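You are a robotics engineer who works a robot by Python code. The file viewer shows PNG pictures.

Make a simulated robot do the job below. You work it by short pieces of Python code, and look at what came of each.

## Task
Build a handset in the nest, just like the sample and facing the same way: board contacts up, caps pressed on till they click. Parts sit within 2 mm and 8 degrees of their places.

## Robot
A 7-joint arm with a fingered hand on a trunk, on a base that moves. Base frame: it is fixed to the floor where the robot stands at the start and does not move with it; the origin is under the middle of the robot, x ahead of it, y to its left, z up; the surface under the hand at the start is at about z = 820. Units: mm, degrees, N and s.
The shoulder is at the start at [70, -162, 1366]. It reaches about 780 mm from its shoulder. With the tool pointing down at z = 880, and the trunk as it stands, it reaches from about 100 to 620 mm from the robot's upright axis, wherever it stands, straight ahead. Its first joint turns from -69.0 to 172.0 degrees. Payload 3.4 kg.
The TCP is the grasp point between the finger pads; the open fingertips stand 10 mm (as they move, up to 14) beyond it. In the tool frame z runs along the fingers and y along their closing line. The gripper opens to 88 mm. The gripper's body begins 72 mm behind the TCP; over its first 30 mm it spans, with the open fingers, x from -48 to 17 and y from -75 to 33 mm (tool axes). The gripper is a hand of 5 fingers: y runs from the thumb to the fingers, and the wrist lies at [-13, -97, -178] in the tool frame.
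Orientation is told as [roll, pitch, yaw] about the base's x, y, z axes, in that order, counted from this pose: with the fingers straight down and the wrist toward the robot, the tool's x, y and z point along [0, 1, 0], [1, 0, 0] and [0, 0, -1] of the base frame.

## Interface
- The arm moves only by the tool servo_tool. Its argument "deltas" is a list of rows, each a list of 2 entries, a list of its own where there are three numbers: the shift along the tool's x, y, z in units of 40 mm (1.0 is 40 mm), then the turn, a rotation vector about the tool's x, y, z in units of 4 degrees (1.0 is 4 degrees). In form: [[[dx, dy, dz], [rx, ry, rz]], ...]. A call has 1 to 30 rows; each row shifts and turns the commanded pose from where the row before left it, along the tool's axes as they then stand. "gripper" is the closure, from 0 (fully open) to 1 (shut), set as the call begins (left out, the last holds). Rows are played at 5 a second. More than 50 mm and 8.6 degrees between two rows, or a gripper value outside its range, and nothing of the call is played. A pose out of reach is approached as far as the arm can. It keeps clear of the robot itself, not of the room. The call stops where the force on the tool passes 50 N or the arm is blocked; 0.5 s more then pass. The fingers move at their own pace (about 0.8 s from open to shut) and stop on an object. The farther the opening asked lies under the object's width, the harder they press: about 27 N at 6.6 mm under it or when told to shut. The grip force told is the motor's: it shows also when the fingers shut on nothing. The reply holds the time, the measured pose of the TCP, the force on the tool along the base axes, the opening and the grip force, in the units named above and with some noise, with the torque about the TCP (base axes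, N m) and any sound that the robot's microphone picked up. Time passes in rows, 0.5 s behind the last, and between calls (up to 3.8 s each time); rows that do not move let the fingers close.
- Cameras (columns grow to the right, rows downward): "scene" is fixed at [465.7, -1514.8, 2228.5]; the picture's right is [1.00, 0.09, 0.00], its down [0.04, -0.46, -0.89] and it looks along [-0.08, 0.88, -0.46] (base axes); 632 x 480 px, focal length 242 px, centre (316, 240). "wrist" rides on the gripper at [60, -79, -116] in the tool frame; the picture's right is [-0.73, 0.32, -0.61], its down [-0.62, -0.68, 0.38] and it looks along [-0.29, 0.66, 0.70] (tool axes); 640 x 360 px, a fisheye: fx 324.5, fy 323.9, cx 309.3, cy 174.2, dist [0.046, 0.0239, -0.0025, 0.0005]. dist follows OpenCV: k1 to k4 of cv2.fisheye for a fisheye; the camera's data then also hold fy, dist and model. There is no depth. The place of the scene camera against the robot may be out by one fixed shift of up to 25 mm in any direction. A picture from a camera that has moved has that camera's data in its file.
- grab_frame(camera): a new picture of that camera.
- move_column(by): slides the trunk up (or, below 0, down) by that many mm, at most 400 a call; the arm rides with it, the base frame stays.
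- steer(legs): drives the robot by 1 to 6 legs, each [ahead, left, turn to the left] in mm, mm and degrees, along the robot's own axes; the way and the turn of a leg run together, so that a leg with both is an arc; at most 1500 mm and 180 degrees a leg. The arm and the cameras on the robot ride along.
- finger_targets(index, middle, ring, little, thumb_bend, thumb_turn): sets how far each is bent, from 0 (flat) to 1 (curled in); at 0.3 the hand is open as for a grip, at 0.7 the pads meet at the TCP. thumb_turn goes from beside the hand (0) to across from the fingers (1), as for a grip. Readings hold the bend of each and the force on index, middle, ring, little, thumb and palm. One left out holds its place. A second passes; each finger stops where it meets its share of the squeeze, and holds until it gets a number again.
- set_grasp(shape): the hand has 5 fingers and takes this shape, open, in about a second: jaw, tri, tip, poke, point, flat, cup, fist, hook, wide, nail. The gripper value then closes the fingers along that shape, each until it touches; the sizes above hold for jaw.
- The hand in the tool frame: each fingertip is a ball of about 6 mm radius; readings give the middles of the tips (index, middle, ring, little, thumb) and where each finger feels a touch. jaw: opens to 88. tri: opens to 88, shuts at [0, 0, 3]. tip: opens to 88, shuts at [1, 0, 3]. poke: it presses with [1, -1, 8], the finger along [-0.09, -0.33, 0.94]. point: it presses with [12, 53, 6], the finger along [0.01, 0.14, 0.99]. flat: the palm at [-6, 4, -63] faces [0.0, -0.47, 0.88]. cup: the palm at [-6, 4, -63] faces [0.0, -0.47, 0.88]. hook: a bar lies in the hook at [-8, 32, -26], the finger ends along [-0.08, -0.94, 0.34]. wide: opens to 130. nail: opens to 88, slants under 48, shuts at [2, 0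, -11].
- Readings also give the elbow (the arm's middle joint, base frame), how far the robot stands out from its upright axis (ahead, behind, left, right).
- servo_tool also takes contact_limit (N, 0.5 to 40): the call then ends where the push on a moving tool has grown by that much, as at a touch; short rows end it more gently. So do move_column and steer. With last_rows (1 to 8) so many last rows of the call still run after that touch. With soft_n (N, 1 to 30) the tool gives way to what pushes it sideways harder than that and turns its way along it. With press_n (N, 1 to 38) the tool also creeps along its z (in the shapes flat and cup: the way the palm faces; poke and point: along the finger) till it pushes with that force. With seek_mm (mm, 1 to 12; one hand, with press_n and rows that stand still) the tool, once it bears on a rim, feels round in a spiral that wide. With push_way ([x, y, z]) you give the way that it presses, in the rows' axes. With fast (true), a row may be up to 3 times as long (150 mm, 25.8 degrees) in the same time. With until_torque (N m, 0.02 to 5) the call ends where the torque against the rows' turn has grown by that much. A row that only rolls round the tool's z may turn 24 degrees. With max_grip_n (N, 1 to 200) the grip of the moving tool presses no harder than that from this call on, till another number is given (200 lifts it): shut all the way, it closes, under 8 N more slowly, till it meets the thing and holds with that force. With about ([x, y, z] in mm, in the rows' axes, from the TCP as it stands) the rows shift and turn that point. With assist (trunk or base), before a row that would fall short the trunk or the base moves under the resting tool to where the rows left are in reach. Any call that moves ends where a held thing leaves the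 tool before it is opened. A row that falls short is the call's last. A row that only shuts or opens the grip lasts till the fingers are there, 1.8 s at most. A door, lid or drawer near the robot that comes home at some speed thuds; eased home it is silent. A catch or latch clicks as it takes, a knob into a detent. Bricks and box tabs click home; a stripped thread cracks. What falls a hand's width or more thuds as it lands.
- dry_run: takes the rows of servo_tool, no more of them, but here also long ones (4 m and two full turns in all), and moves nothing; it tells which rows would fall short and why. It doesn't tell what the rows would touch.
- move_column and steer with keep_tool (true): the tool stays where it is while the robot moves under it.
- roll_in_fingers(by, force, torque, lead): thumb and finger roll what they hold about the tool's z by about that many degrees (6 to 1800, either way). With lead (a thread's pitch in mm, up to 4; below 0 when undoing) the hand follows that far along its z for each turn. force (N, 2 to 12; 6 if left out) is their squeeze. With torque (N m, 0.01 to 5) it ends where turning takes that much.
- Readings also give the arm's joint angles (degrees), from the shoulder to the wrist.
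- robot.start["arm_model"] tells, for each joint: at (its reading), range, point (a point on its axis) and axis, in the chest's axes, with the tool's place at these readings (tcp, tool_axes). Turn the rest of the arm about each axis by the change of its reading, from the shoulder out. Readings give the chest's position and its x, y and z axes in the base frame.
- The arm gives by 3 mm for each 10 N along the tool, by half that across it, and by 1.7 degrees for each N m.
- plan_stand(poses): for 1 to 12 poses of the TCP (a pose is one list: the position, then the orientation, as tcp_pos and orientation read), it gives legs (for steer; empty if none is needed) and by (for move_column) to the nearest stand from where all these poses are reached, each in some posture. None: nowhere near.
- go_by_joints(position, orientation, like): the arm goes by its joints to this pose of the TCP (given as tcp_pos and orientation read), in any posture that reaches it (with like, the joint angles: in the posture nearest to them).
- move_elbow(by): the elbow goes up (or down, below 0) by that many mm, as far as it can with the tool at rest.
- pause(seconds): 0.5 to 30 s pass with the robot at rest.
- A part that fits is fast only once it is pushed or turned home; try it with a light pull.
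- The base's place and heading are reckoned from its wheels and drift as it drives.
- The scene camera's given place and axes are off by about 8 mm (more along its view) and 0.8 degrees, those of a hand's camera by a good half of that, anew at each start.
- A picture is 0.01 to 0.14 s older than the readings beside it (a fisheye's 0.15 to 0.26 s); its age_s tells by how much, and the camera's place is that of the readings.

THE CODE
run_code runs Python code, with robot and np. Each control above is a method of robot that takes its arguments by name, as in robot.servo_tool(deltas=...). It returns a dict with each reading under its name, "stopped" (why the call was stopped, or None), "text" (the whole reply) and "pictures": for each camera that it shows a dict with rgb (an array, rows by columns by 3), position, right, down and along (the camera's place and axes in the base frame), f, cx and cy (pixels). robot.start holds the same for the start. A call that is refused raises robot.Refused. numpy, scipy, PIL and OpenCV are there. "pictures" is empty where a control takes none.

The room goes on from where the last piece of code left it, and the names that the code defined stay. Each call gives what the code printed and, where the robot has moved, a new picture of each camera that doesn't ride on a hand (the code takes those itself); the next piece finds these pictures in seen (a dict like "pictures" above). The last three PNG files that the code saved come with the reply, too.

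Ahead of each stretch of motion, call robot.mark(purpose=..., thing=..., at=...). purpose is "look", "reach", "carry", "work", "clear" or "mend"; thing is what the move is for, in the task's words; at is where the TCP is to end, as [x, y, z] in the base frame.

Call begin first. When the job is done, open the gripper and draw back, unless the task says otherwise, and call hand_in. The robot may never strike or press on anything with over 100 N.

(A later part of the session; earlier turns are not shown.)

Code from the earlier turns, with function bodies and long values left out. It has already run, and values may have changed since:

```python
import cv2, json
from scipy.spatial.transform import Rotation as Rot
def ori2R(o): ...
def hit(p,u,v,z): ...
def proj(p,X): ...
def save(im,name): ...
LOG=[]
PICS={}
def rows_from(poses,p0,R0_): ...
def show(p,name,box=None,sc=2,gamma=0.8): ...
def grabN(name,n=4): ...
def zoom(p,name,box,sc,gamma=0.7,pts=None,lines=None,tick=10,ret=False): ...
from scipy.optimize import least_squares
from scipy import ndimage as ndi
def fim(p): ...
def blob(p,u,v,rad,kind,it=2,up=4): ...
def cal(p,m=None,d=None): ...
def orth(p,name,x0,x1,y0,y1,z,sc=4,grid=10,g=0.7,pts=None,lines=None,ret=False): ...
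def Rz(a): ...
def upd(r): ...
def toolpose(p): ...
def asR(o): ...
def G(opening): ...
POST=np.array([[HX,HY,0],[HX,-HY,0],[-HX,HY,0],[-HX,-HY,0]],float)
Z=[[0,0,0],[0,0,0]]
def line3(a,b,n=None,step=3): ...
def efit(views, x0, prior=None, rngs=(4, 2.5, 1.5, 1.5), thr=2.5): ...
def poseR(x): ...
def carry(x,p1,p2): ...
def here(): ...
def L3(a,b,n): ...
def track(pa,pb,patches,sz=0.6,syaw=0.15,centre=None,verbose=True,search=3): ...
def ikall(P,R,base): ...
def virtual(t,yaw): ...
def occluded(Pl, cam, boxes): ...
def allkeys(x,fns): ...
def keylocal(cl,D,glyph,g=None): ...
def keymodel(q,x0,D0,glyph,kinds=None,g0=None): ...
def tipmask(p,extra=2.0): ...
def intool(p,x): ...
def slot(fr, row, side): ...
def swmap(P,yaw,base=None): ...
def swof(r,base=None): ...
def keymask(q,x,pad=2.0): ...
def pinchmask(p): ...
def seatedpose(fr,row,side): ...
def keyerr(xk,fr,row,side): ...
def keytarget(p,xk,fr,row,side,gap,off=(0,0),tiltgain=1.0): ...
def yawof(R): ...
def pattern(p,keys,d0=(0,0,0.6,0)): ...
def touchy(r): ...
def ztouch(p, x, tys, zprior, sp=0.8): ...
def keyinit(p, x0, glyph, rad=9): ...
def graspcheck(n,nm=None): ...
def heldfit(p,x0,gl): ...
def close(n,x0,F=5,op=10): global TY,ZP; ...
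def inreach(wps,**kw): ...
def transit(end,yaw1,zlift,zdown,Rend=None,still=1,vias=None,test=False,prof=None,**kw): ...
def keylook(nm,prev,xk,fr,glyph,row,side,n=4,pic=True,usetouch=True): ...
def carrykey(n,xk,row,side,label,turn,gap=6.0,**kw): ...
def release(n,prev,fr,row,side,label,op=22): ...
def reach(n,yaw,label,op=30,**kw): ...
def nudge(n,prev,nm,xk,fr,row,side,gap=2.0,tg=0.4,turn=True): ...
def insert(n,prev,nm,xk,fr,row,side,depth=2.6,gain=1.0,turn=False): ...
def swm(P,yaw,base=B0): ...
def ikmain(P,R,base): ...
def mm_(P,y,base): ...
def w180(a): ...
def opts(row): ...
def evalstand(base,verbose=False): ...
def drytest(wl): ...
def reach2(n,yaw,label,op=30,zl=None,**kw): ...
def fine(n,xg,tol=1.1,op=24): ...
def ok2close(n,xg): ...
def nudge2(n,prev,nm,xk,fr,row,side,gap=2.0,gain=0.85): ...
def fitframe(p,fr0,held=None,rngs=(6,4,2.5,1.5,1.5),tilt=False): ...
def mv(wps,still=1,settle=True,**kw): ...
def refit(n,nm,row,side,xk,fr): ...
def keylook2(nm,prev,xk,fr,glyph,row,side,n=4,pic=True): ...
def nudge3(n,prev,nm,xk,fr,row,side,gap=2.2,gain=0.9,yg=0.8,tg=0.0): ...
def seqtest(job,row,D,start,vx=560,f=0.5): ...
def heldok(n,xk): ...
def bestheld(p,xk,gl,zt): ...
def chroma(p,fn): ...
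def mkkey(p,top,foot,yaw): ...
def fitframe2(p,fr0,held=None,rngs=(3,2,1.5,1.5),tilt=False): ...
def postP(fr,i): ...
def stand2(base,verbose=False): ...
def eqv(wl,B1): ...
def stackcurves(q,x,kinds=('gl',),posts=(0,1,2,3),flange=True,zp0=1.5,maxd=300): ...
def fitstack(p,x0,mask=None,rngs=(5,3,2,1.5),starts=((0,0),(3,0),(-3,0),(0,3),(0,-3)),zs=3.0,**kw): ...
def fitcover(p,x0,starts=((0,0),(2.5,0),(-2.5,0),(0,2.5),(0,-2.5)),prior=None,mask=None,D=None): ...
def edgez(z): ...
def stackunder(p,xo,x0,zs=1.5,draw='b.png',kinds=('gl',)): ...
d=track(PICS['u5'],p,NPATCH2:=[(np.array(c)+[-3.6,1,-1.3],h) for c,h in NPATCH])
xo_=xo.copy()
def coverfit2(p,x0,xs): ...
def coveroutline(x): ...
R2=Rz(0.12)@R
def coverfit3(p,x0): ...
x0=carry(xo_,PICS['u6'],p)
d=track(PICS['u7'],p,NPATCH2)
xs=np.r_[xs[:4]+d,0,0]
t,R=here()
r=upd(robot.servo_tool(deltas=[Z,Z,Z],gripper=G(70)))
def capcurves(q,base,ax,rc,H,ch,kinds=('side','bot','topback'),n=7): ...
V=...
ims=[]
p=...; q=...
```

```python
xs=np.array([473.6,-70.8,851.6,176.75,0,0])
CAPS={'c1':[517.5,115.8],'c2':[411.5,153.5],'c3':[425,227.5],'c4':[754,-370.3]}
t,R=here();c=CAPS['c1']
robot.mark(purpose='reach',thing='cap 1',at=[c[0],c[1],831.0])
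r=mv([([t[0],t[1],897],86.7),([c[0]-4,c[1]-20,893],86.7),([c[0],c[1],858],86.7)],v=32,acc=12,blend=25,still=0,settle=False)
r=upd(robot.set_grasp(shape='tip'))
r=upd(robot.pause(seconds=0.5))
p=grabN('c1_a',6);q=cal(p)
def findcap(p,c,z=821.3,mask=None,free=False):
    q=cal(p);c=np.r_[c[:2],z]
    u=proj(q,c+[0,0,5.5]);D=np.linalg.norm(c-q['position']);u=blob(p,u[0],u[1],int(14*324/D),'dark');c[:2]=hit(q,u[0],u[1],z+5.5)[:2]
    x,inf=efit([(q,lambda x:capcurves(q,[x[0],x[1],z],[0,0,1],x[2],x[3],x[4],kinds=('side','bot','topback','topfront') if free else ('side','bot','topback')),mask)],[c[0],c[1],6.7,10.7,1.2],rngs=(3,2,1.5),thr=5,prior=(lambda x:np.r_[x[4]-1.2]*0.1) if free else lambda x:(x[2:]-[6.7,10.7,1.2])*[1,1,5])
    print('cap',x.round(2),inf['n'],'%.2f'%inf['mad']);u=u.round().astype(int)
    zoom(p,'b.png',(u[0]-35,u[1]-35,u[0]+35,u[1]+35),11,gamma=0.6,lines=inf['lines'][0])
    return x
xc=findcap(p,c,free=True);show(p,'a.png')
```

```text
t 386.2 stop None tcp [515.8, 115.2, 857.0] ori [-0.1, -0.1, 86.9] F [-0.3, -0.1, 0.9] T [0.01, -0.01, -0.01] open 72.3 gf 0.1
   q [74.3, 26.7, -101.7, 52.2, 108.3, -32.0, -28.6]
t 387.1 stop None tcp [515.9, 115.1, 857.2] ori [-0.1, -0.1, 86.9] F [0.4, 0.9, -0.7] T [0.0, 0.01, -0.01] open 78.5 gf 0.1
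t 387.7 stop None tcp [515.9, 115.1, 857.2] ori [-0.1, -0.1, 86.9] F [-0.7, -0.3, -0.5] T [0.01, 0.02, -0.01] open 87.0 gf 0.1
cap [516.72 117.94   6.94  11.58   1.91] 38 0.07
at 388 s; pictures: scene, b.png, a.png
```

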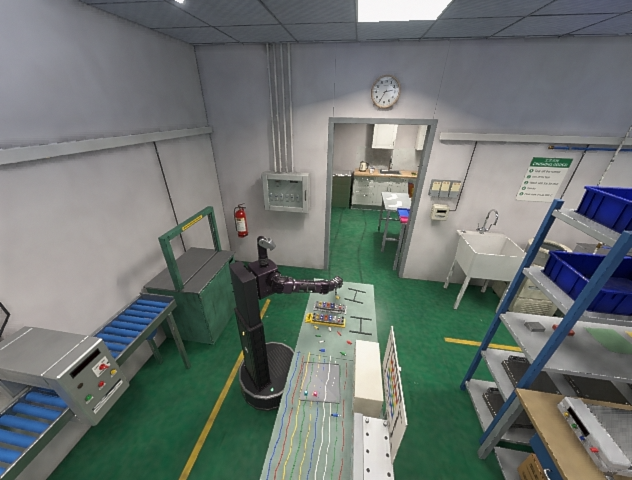

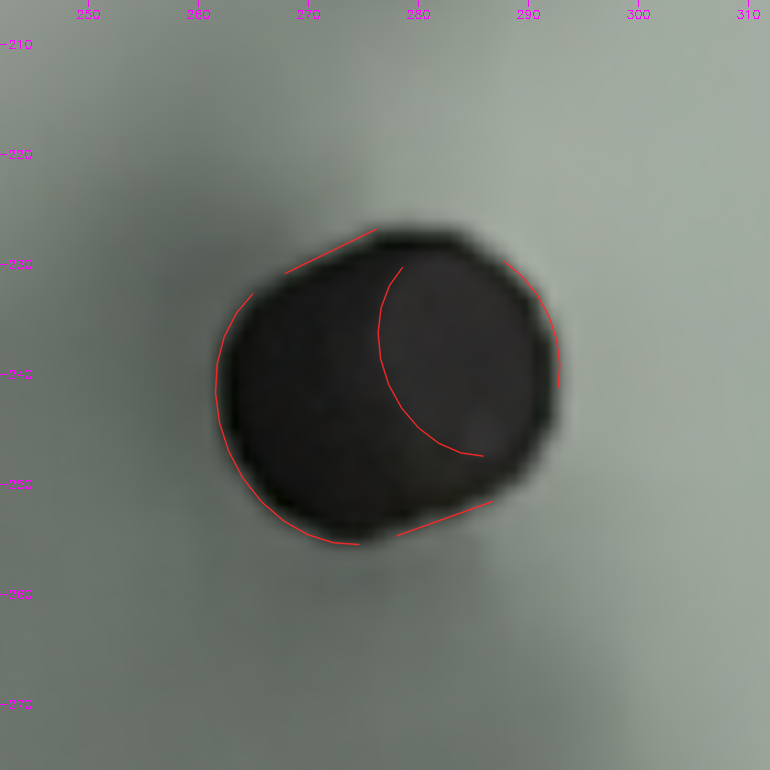

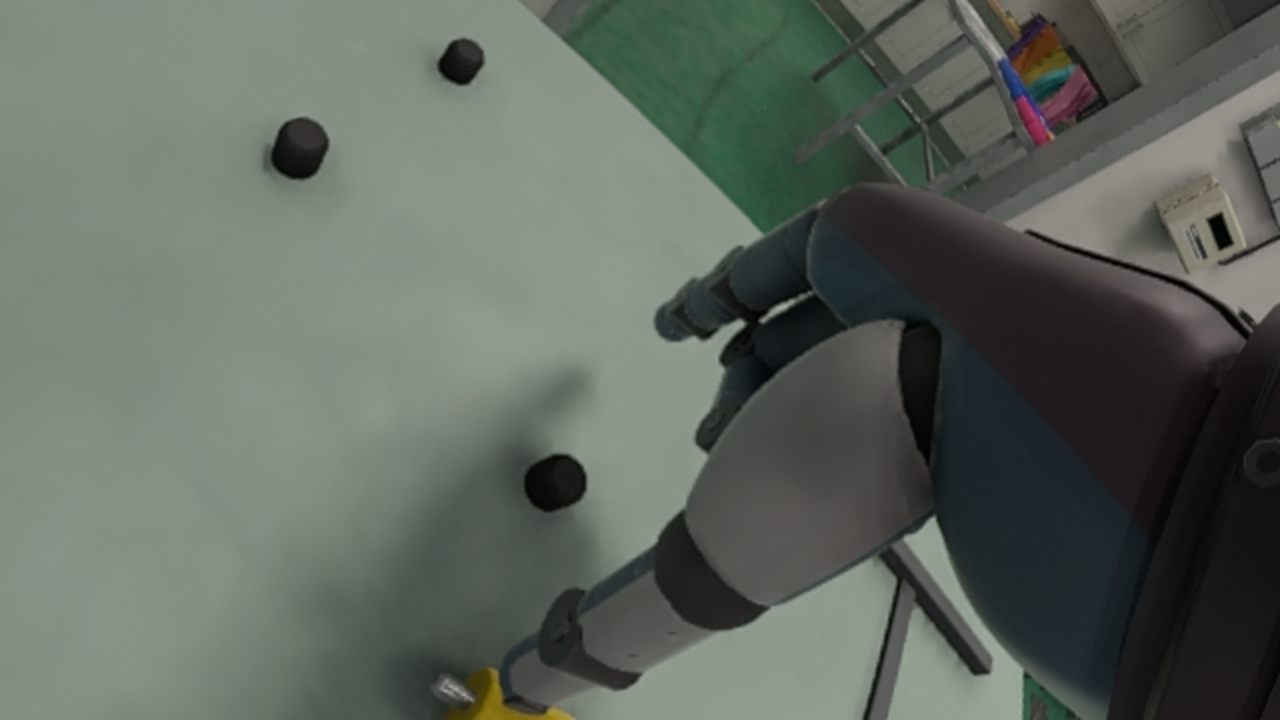

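```python
RC,HC,CH=6.85,11.3,1.8
def findcap(p,c,z=821.3,mask=None,draw='b.png',init=True):
    q=cal(p);c=np.r_[c[:2],z]
    u=proj(q,c+[0,0,5.5]);D=np.linalg.norm(c-q['position'])
    if init:
        u=blob(p,u[0],u[1],int(14*324/D),'dark');c[:2]=hit(q,u[0],u[1],z+5.5)[:2]
    x,inf=efit([(q,lambda x:capcurves(q,[x[0],x[1],z],[0,0,1],RC,HC,CH),mask)],c[:2],rngs=(4,3,2,1.5),thr=5)
    t,R=toolpose(p);print('cap',x.round(2),inf['n'],'%.2f'%inf['mad'],'in tool',(R.T@(np.r_[x,z]-t)).round(2));u=u.round().astype(int)
    if draw: zoom(p,draw,(u[0]-45,u[1]-45,u[0]+45,u[1]+45),9,gamma=0.6,lines=inf['lines'][0])
    return np.r_[x,z]
def capdown(xc,yaw,zend=827.5,op=26,back=1.0,zfast=835.5):
    t,R=here();R1=ori2R([0,0,yaw]);xy=xc[:2]-(R1@[0.4,-0.4,0])[:2]
    zs=[t[2]-0.5,t[2]-2,t[2]-5];z=zs[-1]
    while z>zfast+4: z-=4.5;zs.append(z)
    while z>zend: z-=max(0.9,min(3,(z-831.5)*0.6));zs.append(z)
    poses=[]
    for i,z in enumerate(zs):
        f=min(1,(i+1)/4);poses.append((np.r_[t[:2]+(xy-t[:2])*f,z],R@Rot.from_rotvec(Rot.from_matrix(R.T@R1).as_rotvec()*f).as_matrix()))
    rows=rows_from(poses,t,R)+[[[0,0,-back/40],[0,0,0]]]
    d=robot.dry_run(deltas=rows);assert 'every row is in reach' in d['text'],d['text']
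    r=upd(robot.servo_tool(deltas=rows,gripper=G(op),contact_limit=2.5,last_rows=1))
    print(len(rows),r['text'][:300])
    r=upd(robot.pause(seconds=0.5));print(r.get('touch'),r['fingertips'][0],r['fingertips'][4],r['mean force'])
    return r
print(findcap(p,CAPS['c2'],draw=None),findcap(p,CAPS['c3'],draw=None))
xc=findcap(p,CAPS['c1'])
r=capdown(xc,86.7)
p=grabN('c1_g',6)
xc=findcap(p,xc,z=r['tcp_pos'][2]-10.0,mask=pinchmask(p),init=False)
```

```text
cap [410.62 155.21] 34 0.19 in tool [107.38  34.17  35.83]
cap [423.53 229.71] 34 0.08 in tool [ 98.64 109.28  35.84]
[410.61863405 155.20577289 821.3       ] [423.52870593 229.70545046 821.3       ]
cap [516.7  117.93] 34 0.19 in tool [-0.62  2.87 35.9 ]
t 391.4 stop None tcp [517.9, 120.4, 829.9] ori [-0.1, -0.1, 86.9] F [0.3, 0.3, 0.5] T [0.0, -0.01, -0.01] open 24.9 gf 0.2
16 time: 391.4
tcp_pos: [517.9, 120.4, 829.9]
orientation: [-0.1, -0.1, 86.9]
force: [0.3, 0.3, 0.5]
ft_torque: [0.0, -0.01, -0.01]
opening: 24.9
gripper_force: 0.2
shape: tip
bend: [0.58, 0.93, 0.95, 0.97, 0.59, 1.0]
finger forces: [0.0, 0.0, 0.1, 0.1, 0.0, 0.0]
fingertips: [[0.2, 18.0, 3.2], [-6.8, -
t 391.9 stop None tcp [517.9, 120.4, 829.9] ori [-0.1, -0.1, 86.9] F [-0.4, -0.5, 0.0] T [-0.02, 0.0, -0.01] open 24.9 gf 0.1
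None [0.2, 18.0, 3.2] [0.2, -19.8, 2.6] [0.09, 0.62, 0.24]
cap [518.04 119.65] 32 0.29 in tool [-0.15 -0.75 10.  ]
at 392 s; pictures: scene, b.png
```

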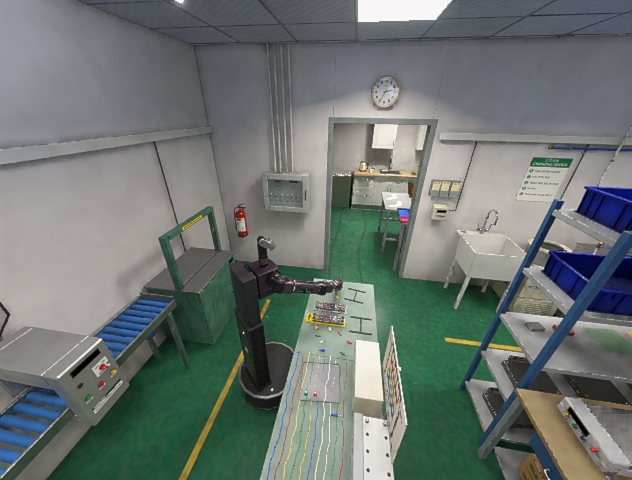

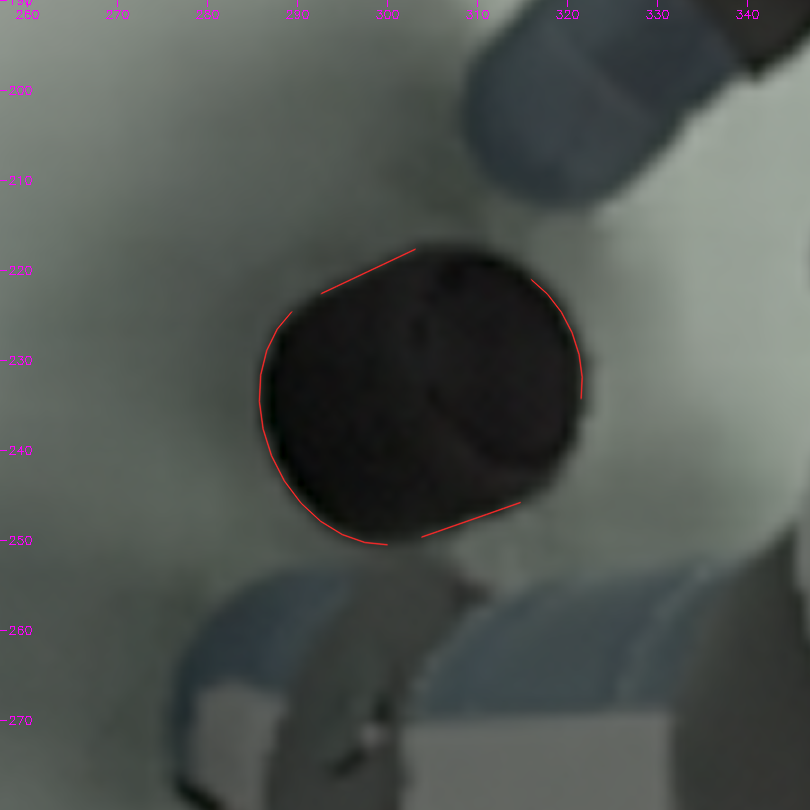

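```python
def capmask(p):
    m=tipmask(p,1.5).astype(np.uint8);t,R=toolpose(p);q=cal(p)
    return m>0
def heldcap(p,x0,tilt=True,draw='b.png',rngs=(3,2,1.5,1.5),kinds=('side','bot','topback'),mask=None,thr=4):
    # x: base centre in tool axes (x,y,z fixed) and lean of the axis (dx,dy per 10 mm up)
    t,R=toolpose(p);q=cal(p);z=x0[2]
    fn=lambda x:capcurves(q,t+R@np.array([x[0],x[1],z]),R@np.array([x[2],x[3],-10.]),RC,HC,CH,kinds=kinds)
    x,inf=efit([(q,fn,capmask(p) if mask is None else mask)],[x0[0],x0[1],x0[3],x0[4]],rngs=rngs,thr=thr,prior=lambda x:(x[2:]-x0[3:5])*(0.8 if tilt else 100))
    if draw: zoom(p,draw,(260,190,350,280),9,gamma=0.5,lines=inf['lines'][0])
    print('held',np.r_[x[:2],z,x[2:]].round(2),inf['n'],'%.2f'%inf['mad'],inf['parts'])
    return np.r_[x[:2],z,x[2:]]
def capz(p,h,tys,zprior,sp=1.0):
    t,R=toolpose(p);cam=R.T@(cal(p)['position']-t);ty=np.mean(tys,axis=0)
    c=h[:3];yc=c[1]+h[4]*(c[2]-ty[1])/10
    sl=(c[1]-cam[1])/(c[2]-cam[2]);zt=c[2]+(ty[0]+0.2-yc)/sl;st=np.hypot(0.45/np.sqrt(len(tys)),0.2)/sl
    z=(zt/st**2+zprior/sp**2)/(1/st**2+1/sp**2)
    h=h.copy();h[:3]=cam+(c-cam)*(z-cam[2])/(c[2]-cam[2]);print('  z by touch %.2f prior %.2f -> %.2f'%(zt,zprior,z),h.round(2));return h
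r=upd(robot.servo_tool(deltas=[Z]*4,gripper=G(7),max_grip_n=5));TY=[touchy(r)]
print(r['fingertips'][0],r['fingertips'][4],r.get('touch'),r['finger forces'])
r=upd(robot.pause(seconds=0.5));TY.append(touchy(r));print(r.get('touch'),r['finger forces'],r['mean force'])
p=grabN('c1_h',8)
h=heldcap(p,np.array([0,-0.7,10,0,0]))
h=capz(p,h,TY,10.0)
```

```text
t 393.3 stop None tcp [517.9, 120.3, 830.0] ori [-0.1, -0.1, 86.9] F [-0.7, 0.7, 0.4] T [-0.02, 0.0, 0.0] open 9.4 gf 5.2
[1.8, 9.3, 3.6] [-0.1, -13.6, 1.7] [[-0.3, 5.9, 2.7], None, None, None, [-0.2, -8.0, 2.4]] [5.2, 0.1, 0.0, 0.1, 4.9, 0.0]
t 393.8 stop None tcp [517.9, 120.4, 830.0] ori [-0.1, -0.1, 86.9] F [-0.4, 1.2, -0.2] T [-0.01, -0.02, 0.01] open 9.8 gf 4.4
[[-0.7, 5.6, 3.2], None, None, None, [0.3, -8.0, 1.7]] [5.1, 0.0, 0.0, 0.1, 4.9, 0.1] [0.43, 0.03, -0.04]
held [-0.93 -0.98 10.   -0.42  0.05] 21 0.15 [(7, -0.01), (0, None), (7, -0.21), (7, -0.21)]
  z by touch 10.02 prior 10.00 -> 10.01 [-0.94 -0.97 10.01 -0.42  0.05]
at 394 s; pictures: scene, b.png
```

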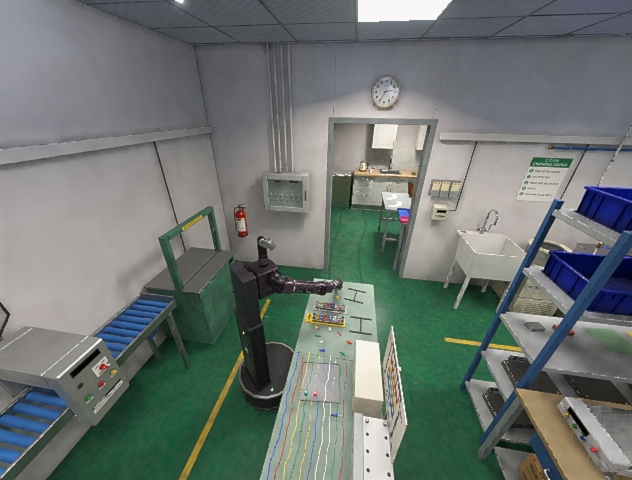

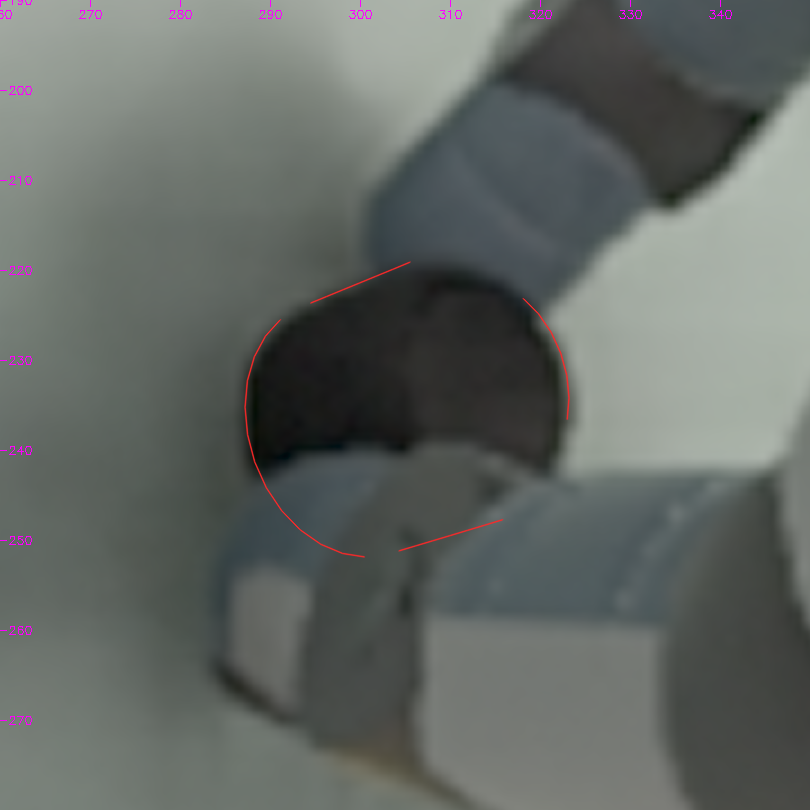

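```python
TIP=10.7
def capcarry(h,i,xs,yaw=86.7,gap=6.0,label='cap',via=None):
    t,R=here();R1=ori2R([0,0,yaw]);P=postP(xs,i)+[0,0,TIP+gap];end=P-R1@h[:3]
    robot.mark(purpose='carry',thing=label,at=[float(end[0]),float(end[1]),float(end[2]-gap-7)])
    wps=[([t[0],t[1],885],R)]+(via or [])+[([end[0],end[1],900],R1),(end,R1)]
    return mv(wps,v=34,w=7,acc=8,blend=35,vend=3,still=0)
r=capcarry(h,0,xs,label='cap 1')
TY=[touchy(r)];print(r.get('touch'),r['finger forces'])
p=grabN('c1_1',8)
h=heldcap(p,h)
zoom(p,'a.png',(130,90,420,360),4,gamma=0.6)
```

```text
t 395.7 stop stopped in row 7: the held thing left the tool; the commanded pose is now the measured one tcp [537.3, 64.0, 890.8] ori [-0.2, 0.0, 86.9] F [-0.2, 0.0, 0.1] T [-0.01, -0.05, -0.04] open 7.4 gf 0.1
   q [77.4, 38.6, -100.4, 64.9, 104.7, -34.4, -26.1]
t 396.2 stop stopped in row 7: the held thing left the tool; the commanded pose is now the measured one tcp [537.1, 63.1, 890.4] ori [-0.1, -0.1, 86.9] F [0.4, -0.5, -0.3] T [0.02, 0.04, 0.01] open 7.8 gf 0.0
None [0.0, 0.1, 0.0, 0.0, 0.1, 0.1]
held [ 57.21 -82.61  10.01  -0.73  -0.33] 6 0.11 [(1, -0.05), (0, None), (3, -0.04), (2, -1.05)]
at 396 s; pictures: scene, b.png, a.png
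```

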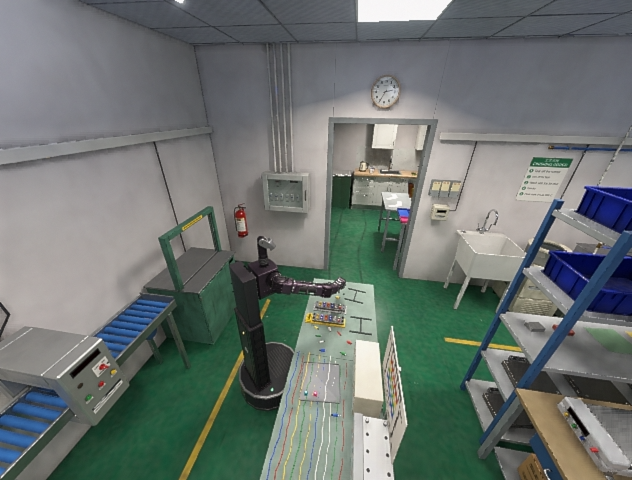

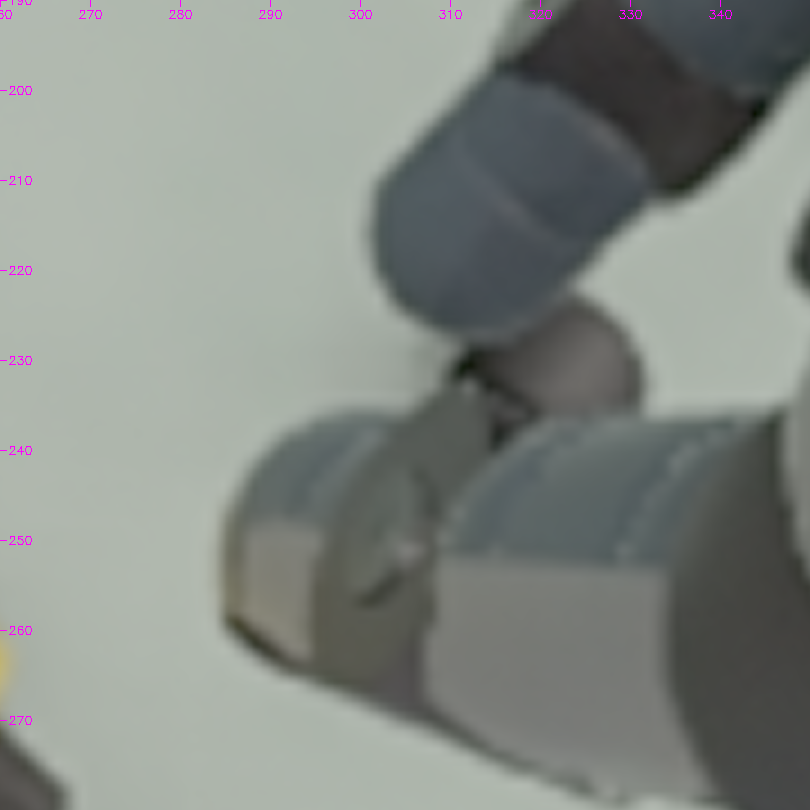

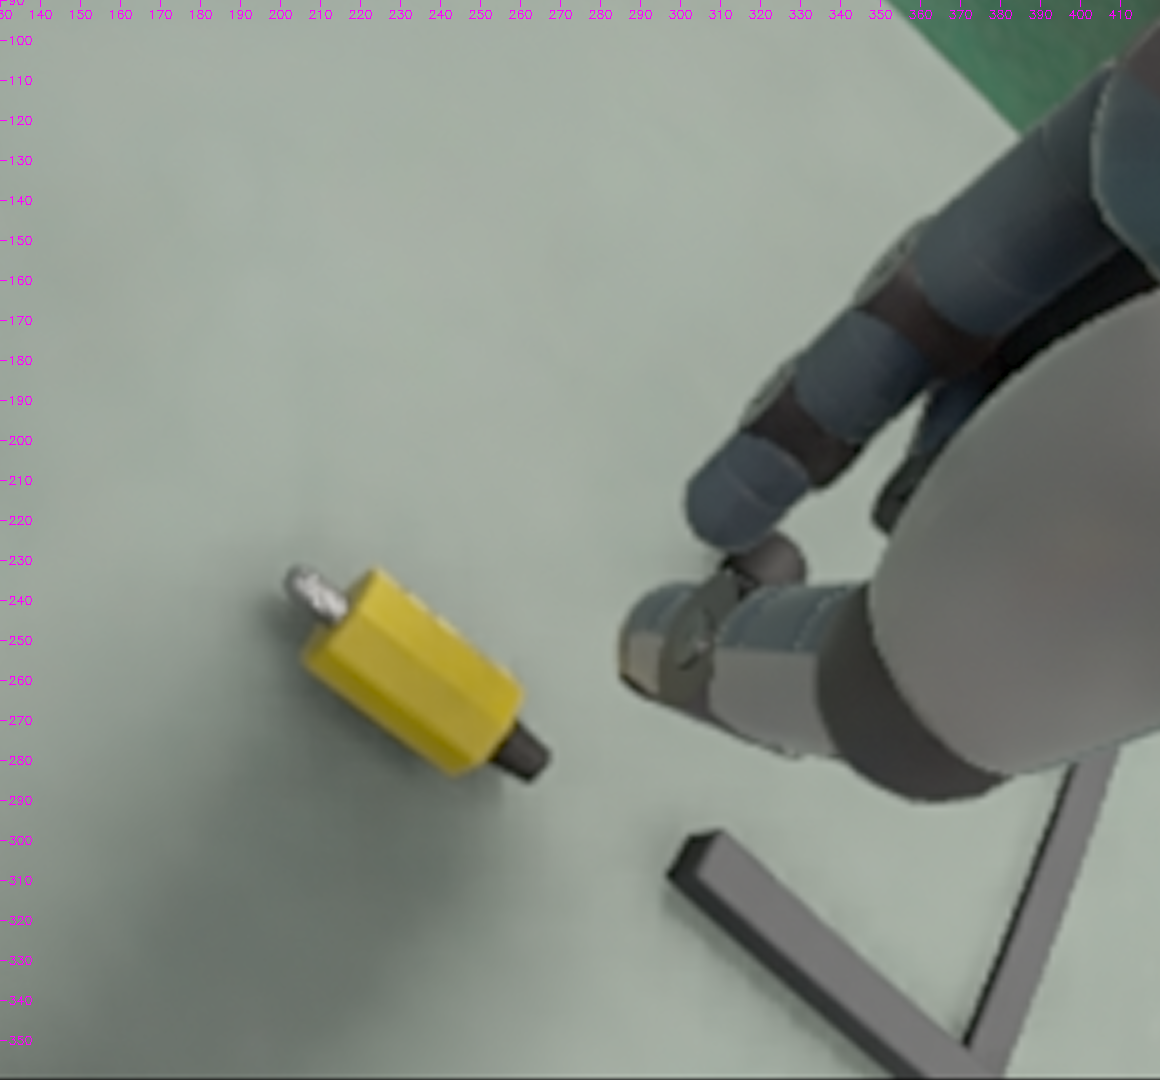

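```python
print(LOG[-2]['text'][:900])
robot.mark(purpose='mend',thing='cap 1',at=[560.0,120.0,831.0])
r=upd(robot.set_grasp(shape='tri'))
r=upd(robot.pause(seconds=0.5))
p=grabN('c1_m',8);q=cal(p)
print(hit(q,320,232,828))
show(p,'a.png')
zoom(p,'b.png',(285,200,355,270),11,gamma=0.6)
```

```text
time: 395.7
tcp_pos: [537.3, 64.0, 890.8]
orientation: [-0.2, 0.0, 86.9]
force: [-0.2, 0.0, 0.1]
ft_torque: [-0.01, -0.05, -0.04]
opening: 7.4
gripper_force: 0.1
shape: tip
bend: [0.66, 0.95, 0.97, 0.98, 0.67, 1.0]
finger forces: [0.0, 0.0, 0.1, 0.0, 0.1, 0.0]
fingertips: [[1.8, 9.3, 3.6], [-7.1, -3.5, -42.3], [-20.2, -6.1, -48.7], [-31.3, -6.3, -55.0], [0.6, -9.9, 3.1]]
joint angles: [77.4, 38.6, -100.4, 64.9, 104.7, -34.4, -26.1]
elbow: [439.4, -255.9, 1160.2]
joints allow a turn about the tool's z of: [0.0, -30.0]
trunk travel left (down, up): [-710.0, 230.0]
robot x, y, heading: [-24.2, -239.7, 43.5]
stands out: [665.0, 261.0, 261.0, 399.0]
chest position: [-23.8, -237.1, 1223.8]
chest axes: [[0.7211, 0.6928, -0.0021], [-0.6928, 0.7211, 0.0003], [0.0017, 0.0013, 1.0]]
stopped in row 7: the held thing left the tool; the commanded pose is now the measured one
t 397.3 stop None tcp [537.1, 62.9, 890.5] ori [-0.1, -0.1, 86.9] F [0.0, -0.6, 0.5] T [0.01, -0.02, 0.02] open 79.4 gf 0.1
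t 397.9 stop None tcp [537.1, 62.9, 890.5] ori [-0.1, -0.1, 86.9] F [0.3, 0.0, 0.7] T [0.0, 0.02, 0.03] open 82.0 gf 0.0
[580.26593642 107.71003388 828.        ]
at 398 s; pictures: scene, a.png, b.png
```

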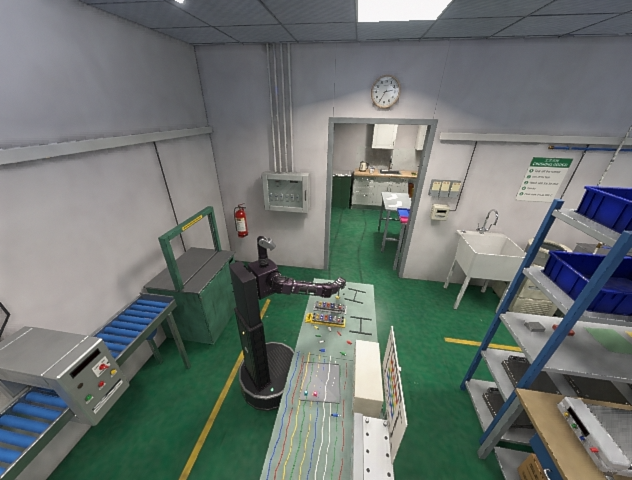

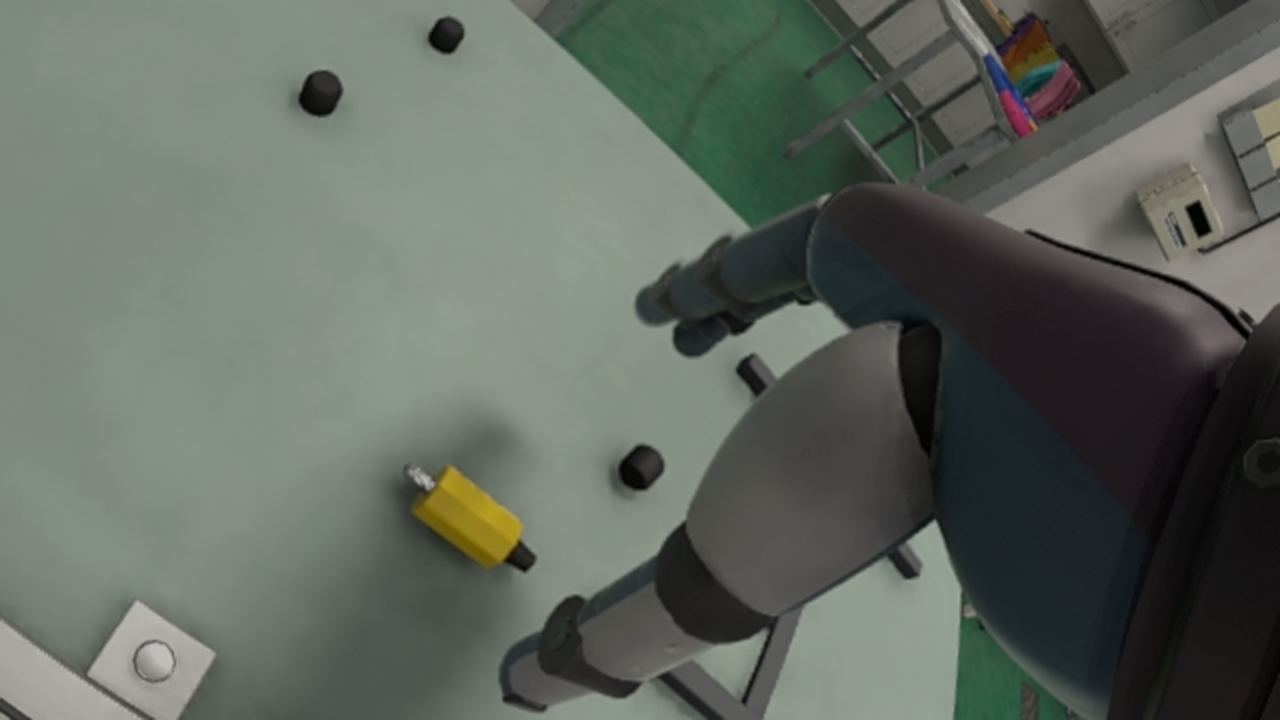

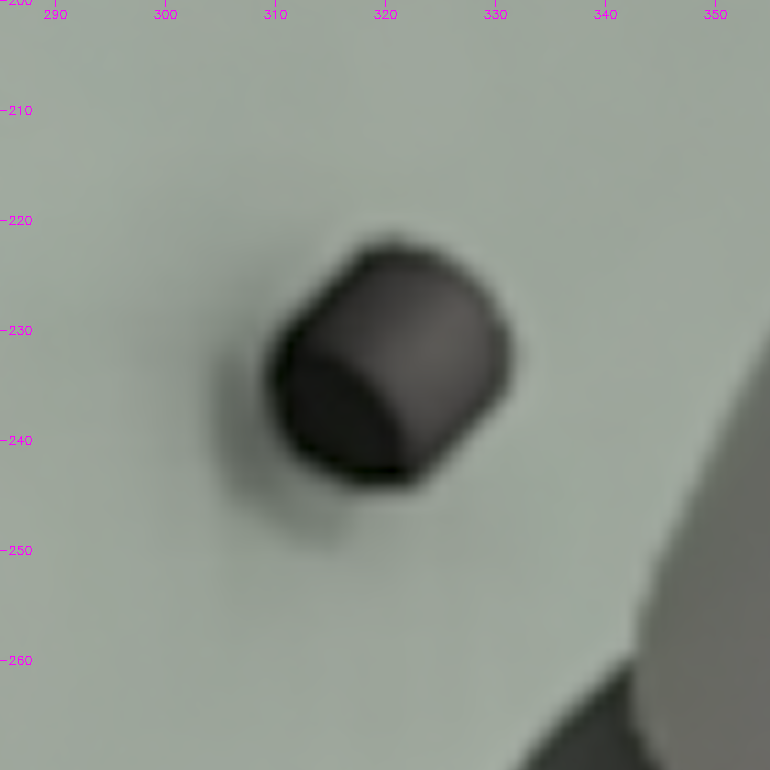

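```python
def capsil(q,c,a,rc=None,H=None,ch=None,cv=2.3,n=60):
    # silhouette of the cap (centre c, axis a from open to closed end) as 3D points
    rc=rc or RC;H=H or HC;ch=ch or CH
    a=np.array(a,float);a/=np.linalg.norm(a);e1=np.cross(a,[0.1,0.2,1]);e1/=np.linalg.norm(e1);e2=np.cross(a,e1)
    th=np.linspace(0,2*np.pi,120,endpoint=False);ring=np.outer(np.cos(th),e1)+np.outer(np.sin(th),e2)
    P=np.concatenate([c-a*H/2+rc*ring,c+a*(H/2-cv)+rc*ring,c+a*H/2+(rc-ch)*ring])
    u=proj(q,P);hull=cv2.convexHull(u.astype(np.float32),returnPoints=False)[:,0]
    return u[hull]
def darkcontour(p,u0,rad,up=6):
    im=fim(p);g=np.arange(-rad*up,rad*up+1)/up;U,V=np.meshgrid(u0[0]+g,u0[1]+g)
    o=cv2.remap(im,U.astype(np.float32),V.astype(np.float32),cv2.INTER_CUBIC)[...,1]
    rr=np.hypot(U-u0[0],V-u0[1]);bg=np.median(o[rr>rad*0.85]);fg=np.median(o[rr<rad*0.35])
    m=(o<(bg+fg)/2).astype(np.uint8);lab,n=ndi.label(m);m=(lab==lab[len(g)//2,len(g)//2]).astype(np.uint8)
    c=max(cv2.findContours(m,cv2.RETR_EXTERNAL,cv2.CHAIN_APPROX_NONE)[0],key=len)[:,0].astype(float)
    return np.c_[u0[0]+g[0]+c[:,0]/up,u0[1]+g[0]+c[:,1]/up][::4]
def fitlying(p,u0,rad,z=828.0,heads=range(0,360,30),sel=None):
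    q=cal(p);C=darkcontour(p,u0,rad);out=[]
    if sel is not None: C=C[sel(C)]
    c0=hit(q,u0[0],u0[1],z)
    def res(x):
        S=capsil(q,np.r_[x[:2],z],[np.cos(np.radians(x[2])),np.sin(np.radians(x[2])),0]).astype(np.float32)
        return np.array([cv2.pointPolygonTest(S,(float(a),float(b)),True) for a,b in C])-x[3]
    for hd in heads:
        s=least_squares(res,[c0[0],c0[1],hd,0],diff_step=None,x_scale=[1,1,5,1],loss='soft_l1',f_scale=0.3,jac=lambda x:np.stack([(res(x+d)-res(x-d))/(2*np.linalg.norm(d)) for d in np.diag([0.05,0.05,0.3,0.05])],1))
        out.append((s.cost,s.x))
    out.sort(key=lambda z:z[0]);return out,C
out,C=fitlying(p,(320,233),20)
for o in out: print(round(o[0],2),o[1].round(2))
x=out[0][1];a=np.array([np.cos(np.radians(x[2])),np.sin(np.radians(x[2])),0]);c=np.r_[x[:2],828]
S=capsil(q,c,a);e1=np.cross(a,[0,0,1]);th=np.linspace(0,2*np.pi,40)
ring=np.outer(np.cos(th),e1)+np.outer(np.sin(th),[0,0,1])
zoom(p,'b.png',(295,210,345,260),16,gamma=0.45,lines=[np.r_[S,S[:1]],proj(q,c+a*HC/2+(RC-CH)*ring)])
zoom(p,'a.png',(295,210,345,260),16,gamma=0.45)
```

```text
26.46 [579.27 104.78 239.57  -0.96]
26.46 [579.22 104.75 238.27  -1.  ]
26.46 [579.22 104.75 238.31  -1.  ]
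26.46 [579.23 104.75 238.34  -1.  ]
28.87 [580.2  106.56  65.46  -0.96]
28.88 [580.18 106.56  66.82  -0.96]
28.88 [580.18 106.56  66.8   -0.96]
33.91 [579.25 105.08 -39.87  -2.39]
33.91 [579.24 105.08 320.13  -2.39]
33.91 [579.24 105.07 320.12  -2.39]
34.3 [579.3  105.37 140.01  -2.38]
34.49 [579.22 105.6  124.85  -2.22]
at 398 s; pictures: b.png, a.png
```

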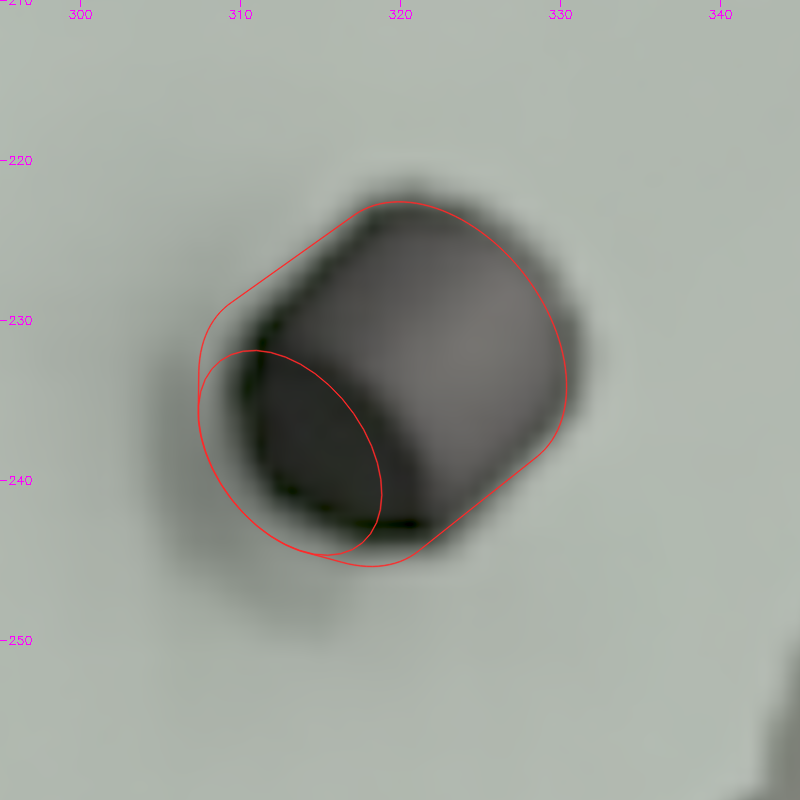

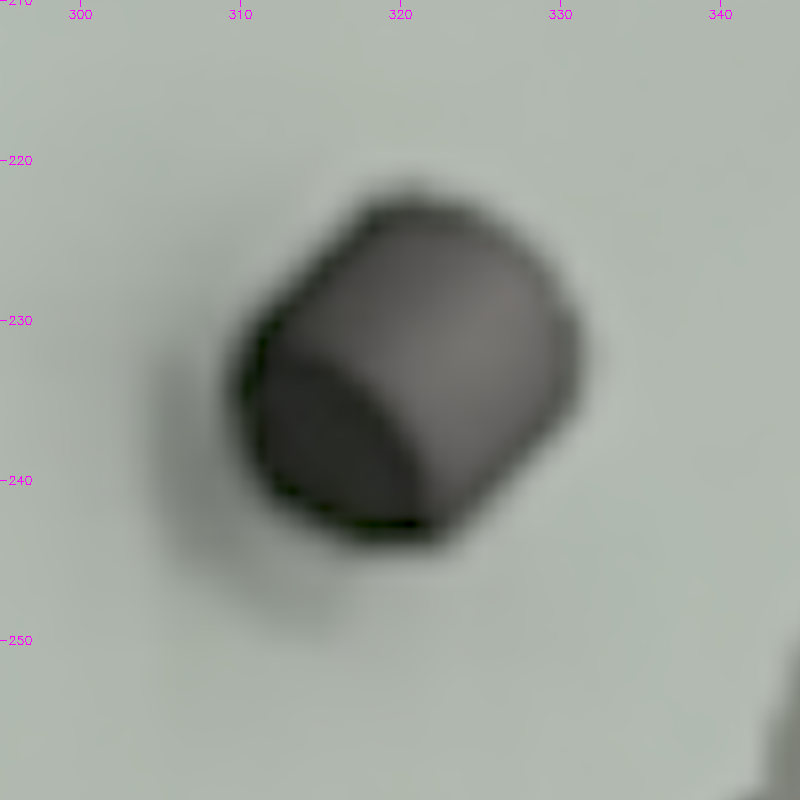

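```python
def hull3(q,c,a,cv=2.3):
    a=np.array(a,float);a/=np.linalg.norm(a);e1=np.cross(a,[0.1,0.2,1]);e1/=np.linalg.norm(e1);e2=np.cross(a,e1)
    th=np.linspace(0,2*np.pi,48,endpoint=False);ring=np.c_[np.cos(th),np.sin(th)]
    L=np.concatenate([np.c_[np.full(48,-HC/2),RC*ring],np.c_[np.full(48,HC/2-cv),RC*ring],np.c_[np.full(48,HC/2),(RC-CH)*ring]])
    B=np.array([a,e1,e2]);u=proj(q,c+L@B);hull=cv2.convexHull(u.astype(np.float32),returnPoints=False)[:,0]
    L=L[np.r_[hull,hull[:1]]];u=u[np.r_[hull,hull[:1]]];s=np.r_[0,np.cumsum(np.linalg.norm(np.diff(u,axis=0),axis=1))]
    ss=np.linspace(0,s[-1],60,endpoint=False);return np.c_[[np.interp(ss,s,L[:,k]) for k in range(3)]].T
def frame_a(a):
    a=np.array(a,float);a/=np.linalg.norm(a);e1=np.cross(a,[0.1,0.2,1]);e1/=np.linalg.norm(e1);return np.array([a,e1,np.cross(a,e1)])
def hd2a(h,el=0): h=np.radians(h);el=np.radians(el);return np.array([np.cos(h)*np.cos(el),np.sin(h)*np.cos(el),np.sin(el)])
def fitlying2(p,x0,z=828.0,mask=None,draw='b.png',face=True,rad=28):
    q=cal(p);x=np.array(x0,float)
    for rg in ((3,2),(1.5,1.5),(1.5,)):
        L=hull3(q,np.r_[x[:2],z],hd2a(x[2]))
        cs=[L[i:i+11] for i in range(0,60,10)]
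        if face:
            th=np.linspace(0,2*np.pi,36,endpoint=False);F=np.c_[np.full(36,HC/2),(RC-CH)*np.cos(th),(RC-CH)*np.sin(th)]
            W=F@frame_a(hd2a(x[2]));k=np.argmax(W[:,2]);cs.append(F[np.arange(k-6,k+7)%36])
        x,inf=efit([(q,lambda y:[np.r_[y[:2],z]+k@frame_a(hd2a(y[2])) for k in cs],mask)],x,rngs=rg,thr=4)
    u=proj(q,np.r_[x[:2],z]).round().astype(int)
    if draw: zoom(p,draw,(u[0]-rad,u[1]-rad,u[0]+rad,u[1]+rad),14,gamma=0.45,lines=inf['lines'][0])
    print('lying',x.round(2),inf['n'],'%.2f'%inf['mad'],inf['parts']);return x
for h0 in (235,262,250): xl=fitlying2(p,[580,106,h0])
```

```text
lying [580.5  106.02 246.29] 76 0.12 [(11, 0.03), (11, 0.04), (11, 0.22), (11, 0.0), (11, 0.03), (10, 0.09), (11, -0.69)]
lying [580.5  106.02 246.3 ] 76 0.12 [(11, 0.04), (11, 0.03), (11, 0.21), (11, 0.01), (11, 0.03), (10, 0.09), (11, -0.7)]
lying [580.5  106.02 246.34] 76 0.12 [(11, 0.04), (11, 0.04), (11, 0.2), (11, 0.0), (11, 0.02), (10, 0.09), (11, -0.7)]
at 398 s; pictures: b.png
```

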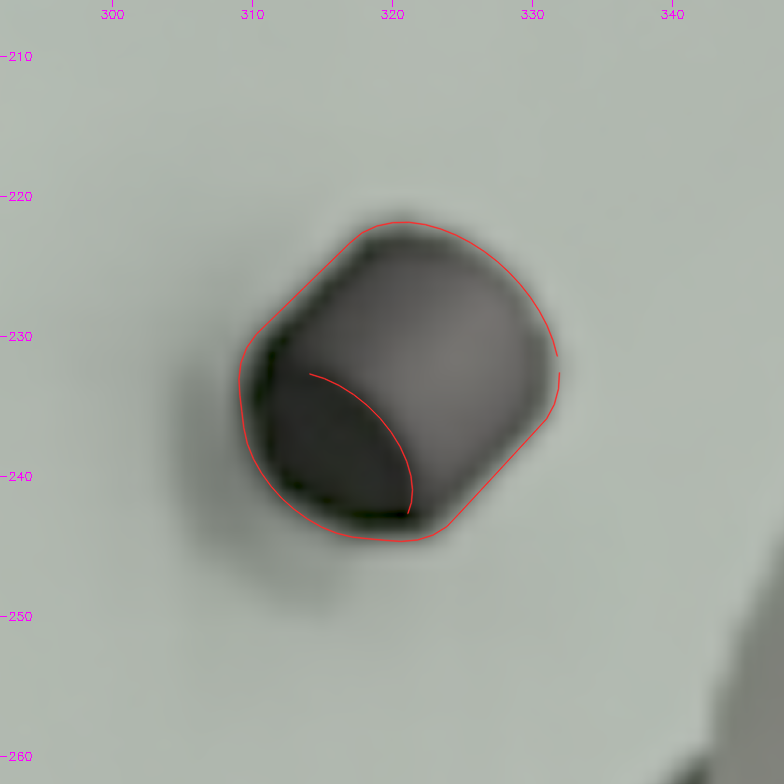

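```python
B1=(-24.2,-239.7,43.5,1224)
def margR(P,R,base=B1):
    o=ikall(P,R,base);return -99 if o is None else max(-99,o[0].max())
def flipR(opt,hd,beta,theta,psi,f):
    a=hd2a(hd);ax=np.cross([0,0,1.],a)   # + rotation about ax leans 'up' toward a
    R0=ori2R([0,0,hd-270 if opt==1 else hd-90])
    return Rz(psi*f)@Rot.from_rotvec(ax*np.radians(beta-theta*f)).as_matrix()@R0
C=np.array([580.5,106,829.5])
for opt in (1,2):
    for beta in (35,42,50):
        print('opt',opt,'beta',beta,'pick',round(margR(C,flipR(opt,246.3,beta,0,0,0))),{psi:[round(margR(C,flipR(opt,246.3,beta,75,psi,f))) for f in (0.33,0.66,1)] for psi in ((0,30,60,90,120) if opt==1 else (0,-30,-60,-90,30,60))})
for base in [(-10,-50,45,1186),(-10,-50,60,1186),(-5,0,45,1186),(-5,0,60,1150),(-15,-130,60,1186),(-15,-130,60,1130),(-5,60,30,1186)]:
    print(base,[[round(margR(C,flipR(opt,246.3,40,78,0,f),base)) for f in (0,0.33,0.66,1)] for opt in (1,2)],{k:round(v) for k,v in stand2(base).items()})
```

```text
opt 1 beta 35 pick 24 {0: [-99, -99, -99], 30: [28, -99, -99], 60: [31, -99, -99], 90: [36, 33, 36], 120: [41, 42, 51]}
opt 1 beta 42 pick 26 {0: [26, -99, -99], 30: [30, -99, -99], 60: [34, 21, -99], 90: [40, 38, 40], 120: [46, 39, 51]}
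opt 1 beta 50 pick 31 {0: [27, -99, -99], 30: [32, -99, -99], 60: [38, 36, 21], 90: [45, 40, 44], 120: [50, 34, 43]}
opt 2 beta 35 pick -99 {0: [-99, -99, -99], -30: [-99, -99, -99], -60: [-99, -99, -99], -90: [-99, -99, -99], 30: [-99, -99, -99], 60: [-99, -99, -99]}
opt 2 beta 42 pick -99 {0: [-99, -99, -99], -30: [-99, -99, -99], -60: [-99, -99, -99], -90: [-99, -99, -99], 30: [-99, -99, -99], 60: [-99, -99, -99]}
opt 2 beta 50 pick -99 {0: [-99, -99, -99], -30: [-99, -99, -99], -60: [-99, -99, -99], -90: [-99, -99, -99], 30: [-99, -99, -99], 60: [-99, -99, -99]}
(-10, -50, 45, 1186) [[16, 15, 9, 12], [25, 8, -99, -99]] {'cov': 45, 'nest': 27, 'posts': 7, 'c1': 50, 'c2': 30, 'c3': 44, 'c4': -99}
(-10, -50, 60, 1186) [[18, 16, 16, 20], [26, 13, -99, -99]] {'cov': 41, 'nest': 27, 'posts': 7, 'c1': 44, 'c2': 24, 'c3': 35, 'c4': -99}
(-5, 0, 45, 1186) [[19, 14, 7, 10], [24, 12, -99, -99]] {'cov': 40, 'nest': 29, 'posts': 8, 'c1': 45, 'c2': 24, 'c3': 35, 'c4': -99}
(-5, 0, 60, 1150) [[20, 19, 17, 18], [23, 12, -9, -99]] {'cov': 33, 'nest': 20, 'posts': 7, 'c1': 37, 'c2': 14, 'c3': 23, 'c4': -99}
(-15, -130, 60, 1186) [[13, 15, 15, -99], [27, 7, -99, -99]] {'cov': 52, 'nest': 25, 'posts': 5, 'c1': 53, 'c2': 34, 'c3': 47, 'c4': 24}
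(-15, -130, 60, 1130) [[12, 12, 14, 8], [28, 9, -99, -99]] {'cov': 46, 'nest': 21, 'posts': -99, 'c1': 47, 'c2': 28, 'c3': 43, 'c4': 39}
(-5, 60, 30, 1186) [[25, 17, 9, 2], [16, 4, -99, -99]] {'cov': -99, 'nest': 36, 'posts': 14, 'c1': 48, 'c2': 27, 'c3': 37, 'c4': -99}
at 398 s; pictures: none, as the robot has not moved
```

```python
q=cal(p)
ims=[orth(q,'x',470,700,0,230,z,sc=3.5,ret=True,pts=[[580.5,106]]) for z in (821.3,829)]
save(np.hstack(ims),'a.png')
for nm,u,z in [('plug tail',(531/2,565/2),829),('plug body end',(520/2,527/2),834),('plug body end2',(490/2,565/2),832),('plug tip',(408/2,468/2),829),('rail2 end',(750/2,362/2),830)]:
    print(nm,hit(q,u[0],u[1],z).round(1))
print(hit(cal(PICS['v1']),72/2,150/2,830).round(1),hit(cal(PICS['v1']),362/2,28/2,830).round(1))
save(orth(cal(PICS['v1']),'x',500,800,-20,160,830,sc=3,ret=True),'b.png')
show(PICS['y2_r'],'c.png')
```

```text
plug tail [554.3  53.8 829. ]
plug body end [544.3  60.4 834. ]
plug body end2 [541.1  46.3 832. ]
plug tip [507.9  59.5 829. ]
rail2 end [618.9 186.9 830. ]
[588.4  54.4 830. ] [737.7  17.9 830. ]
at 398 s; pictures: a.png, b.png, c.png
```

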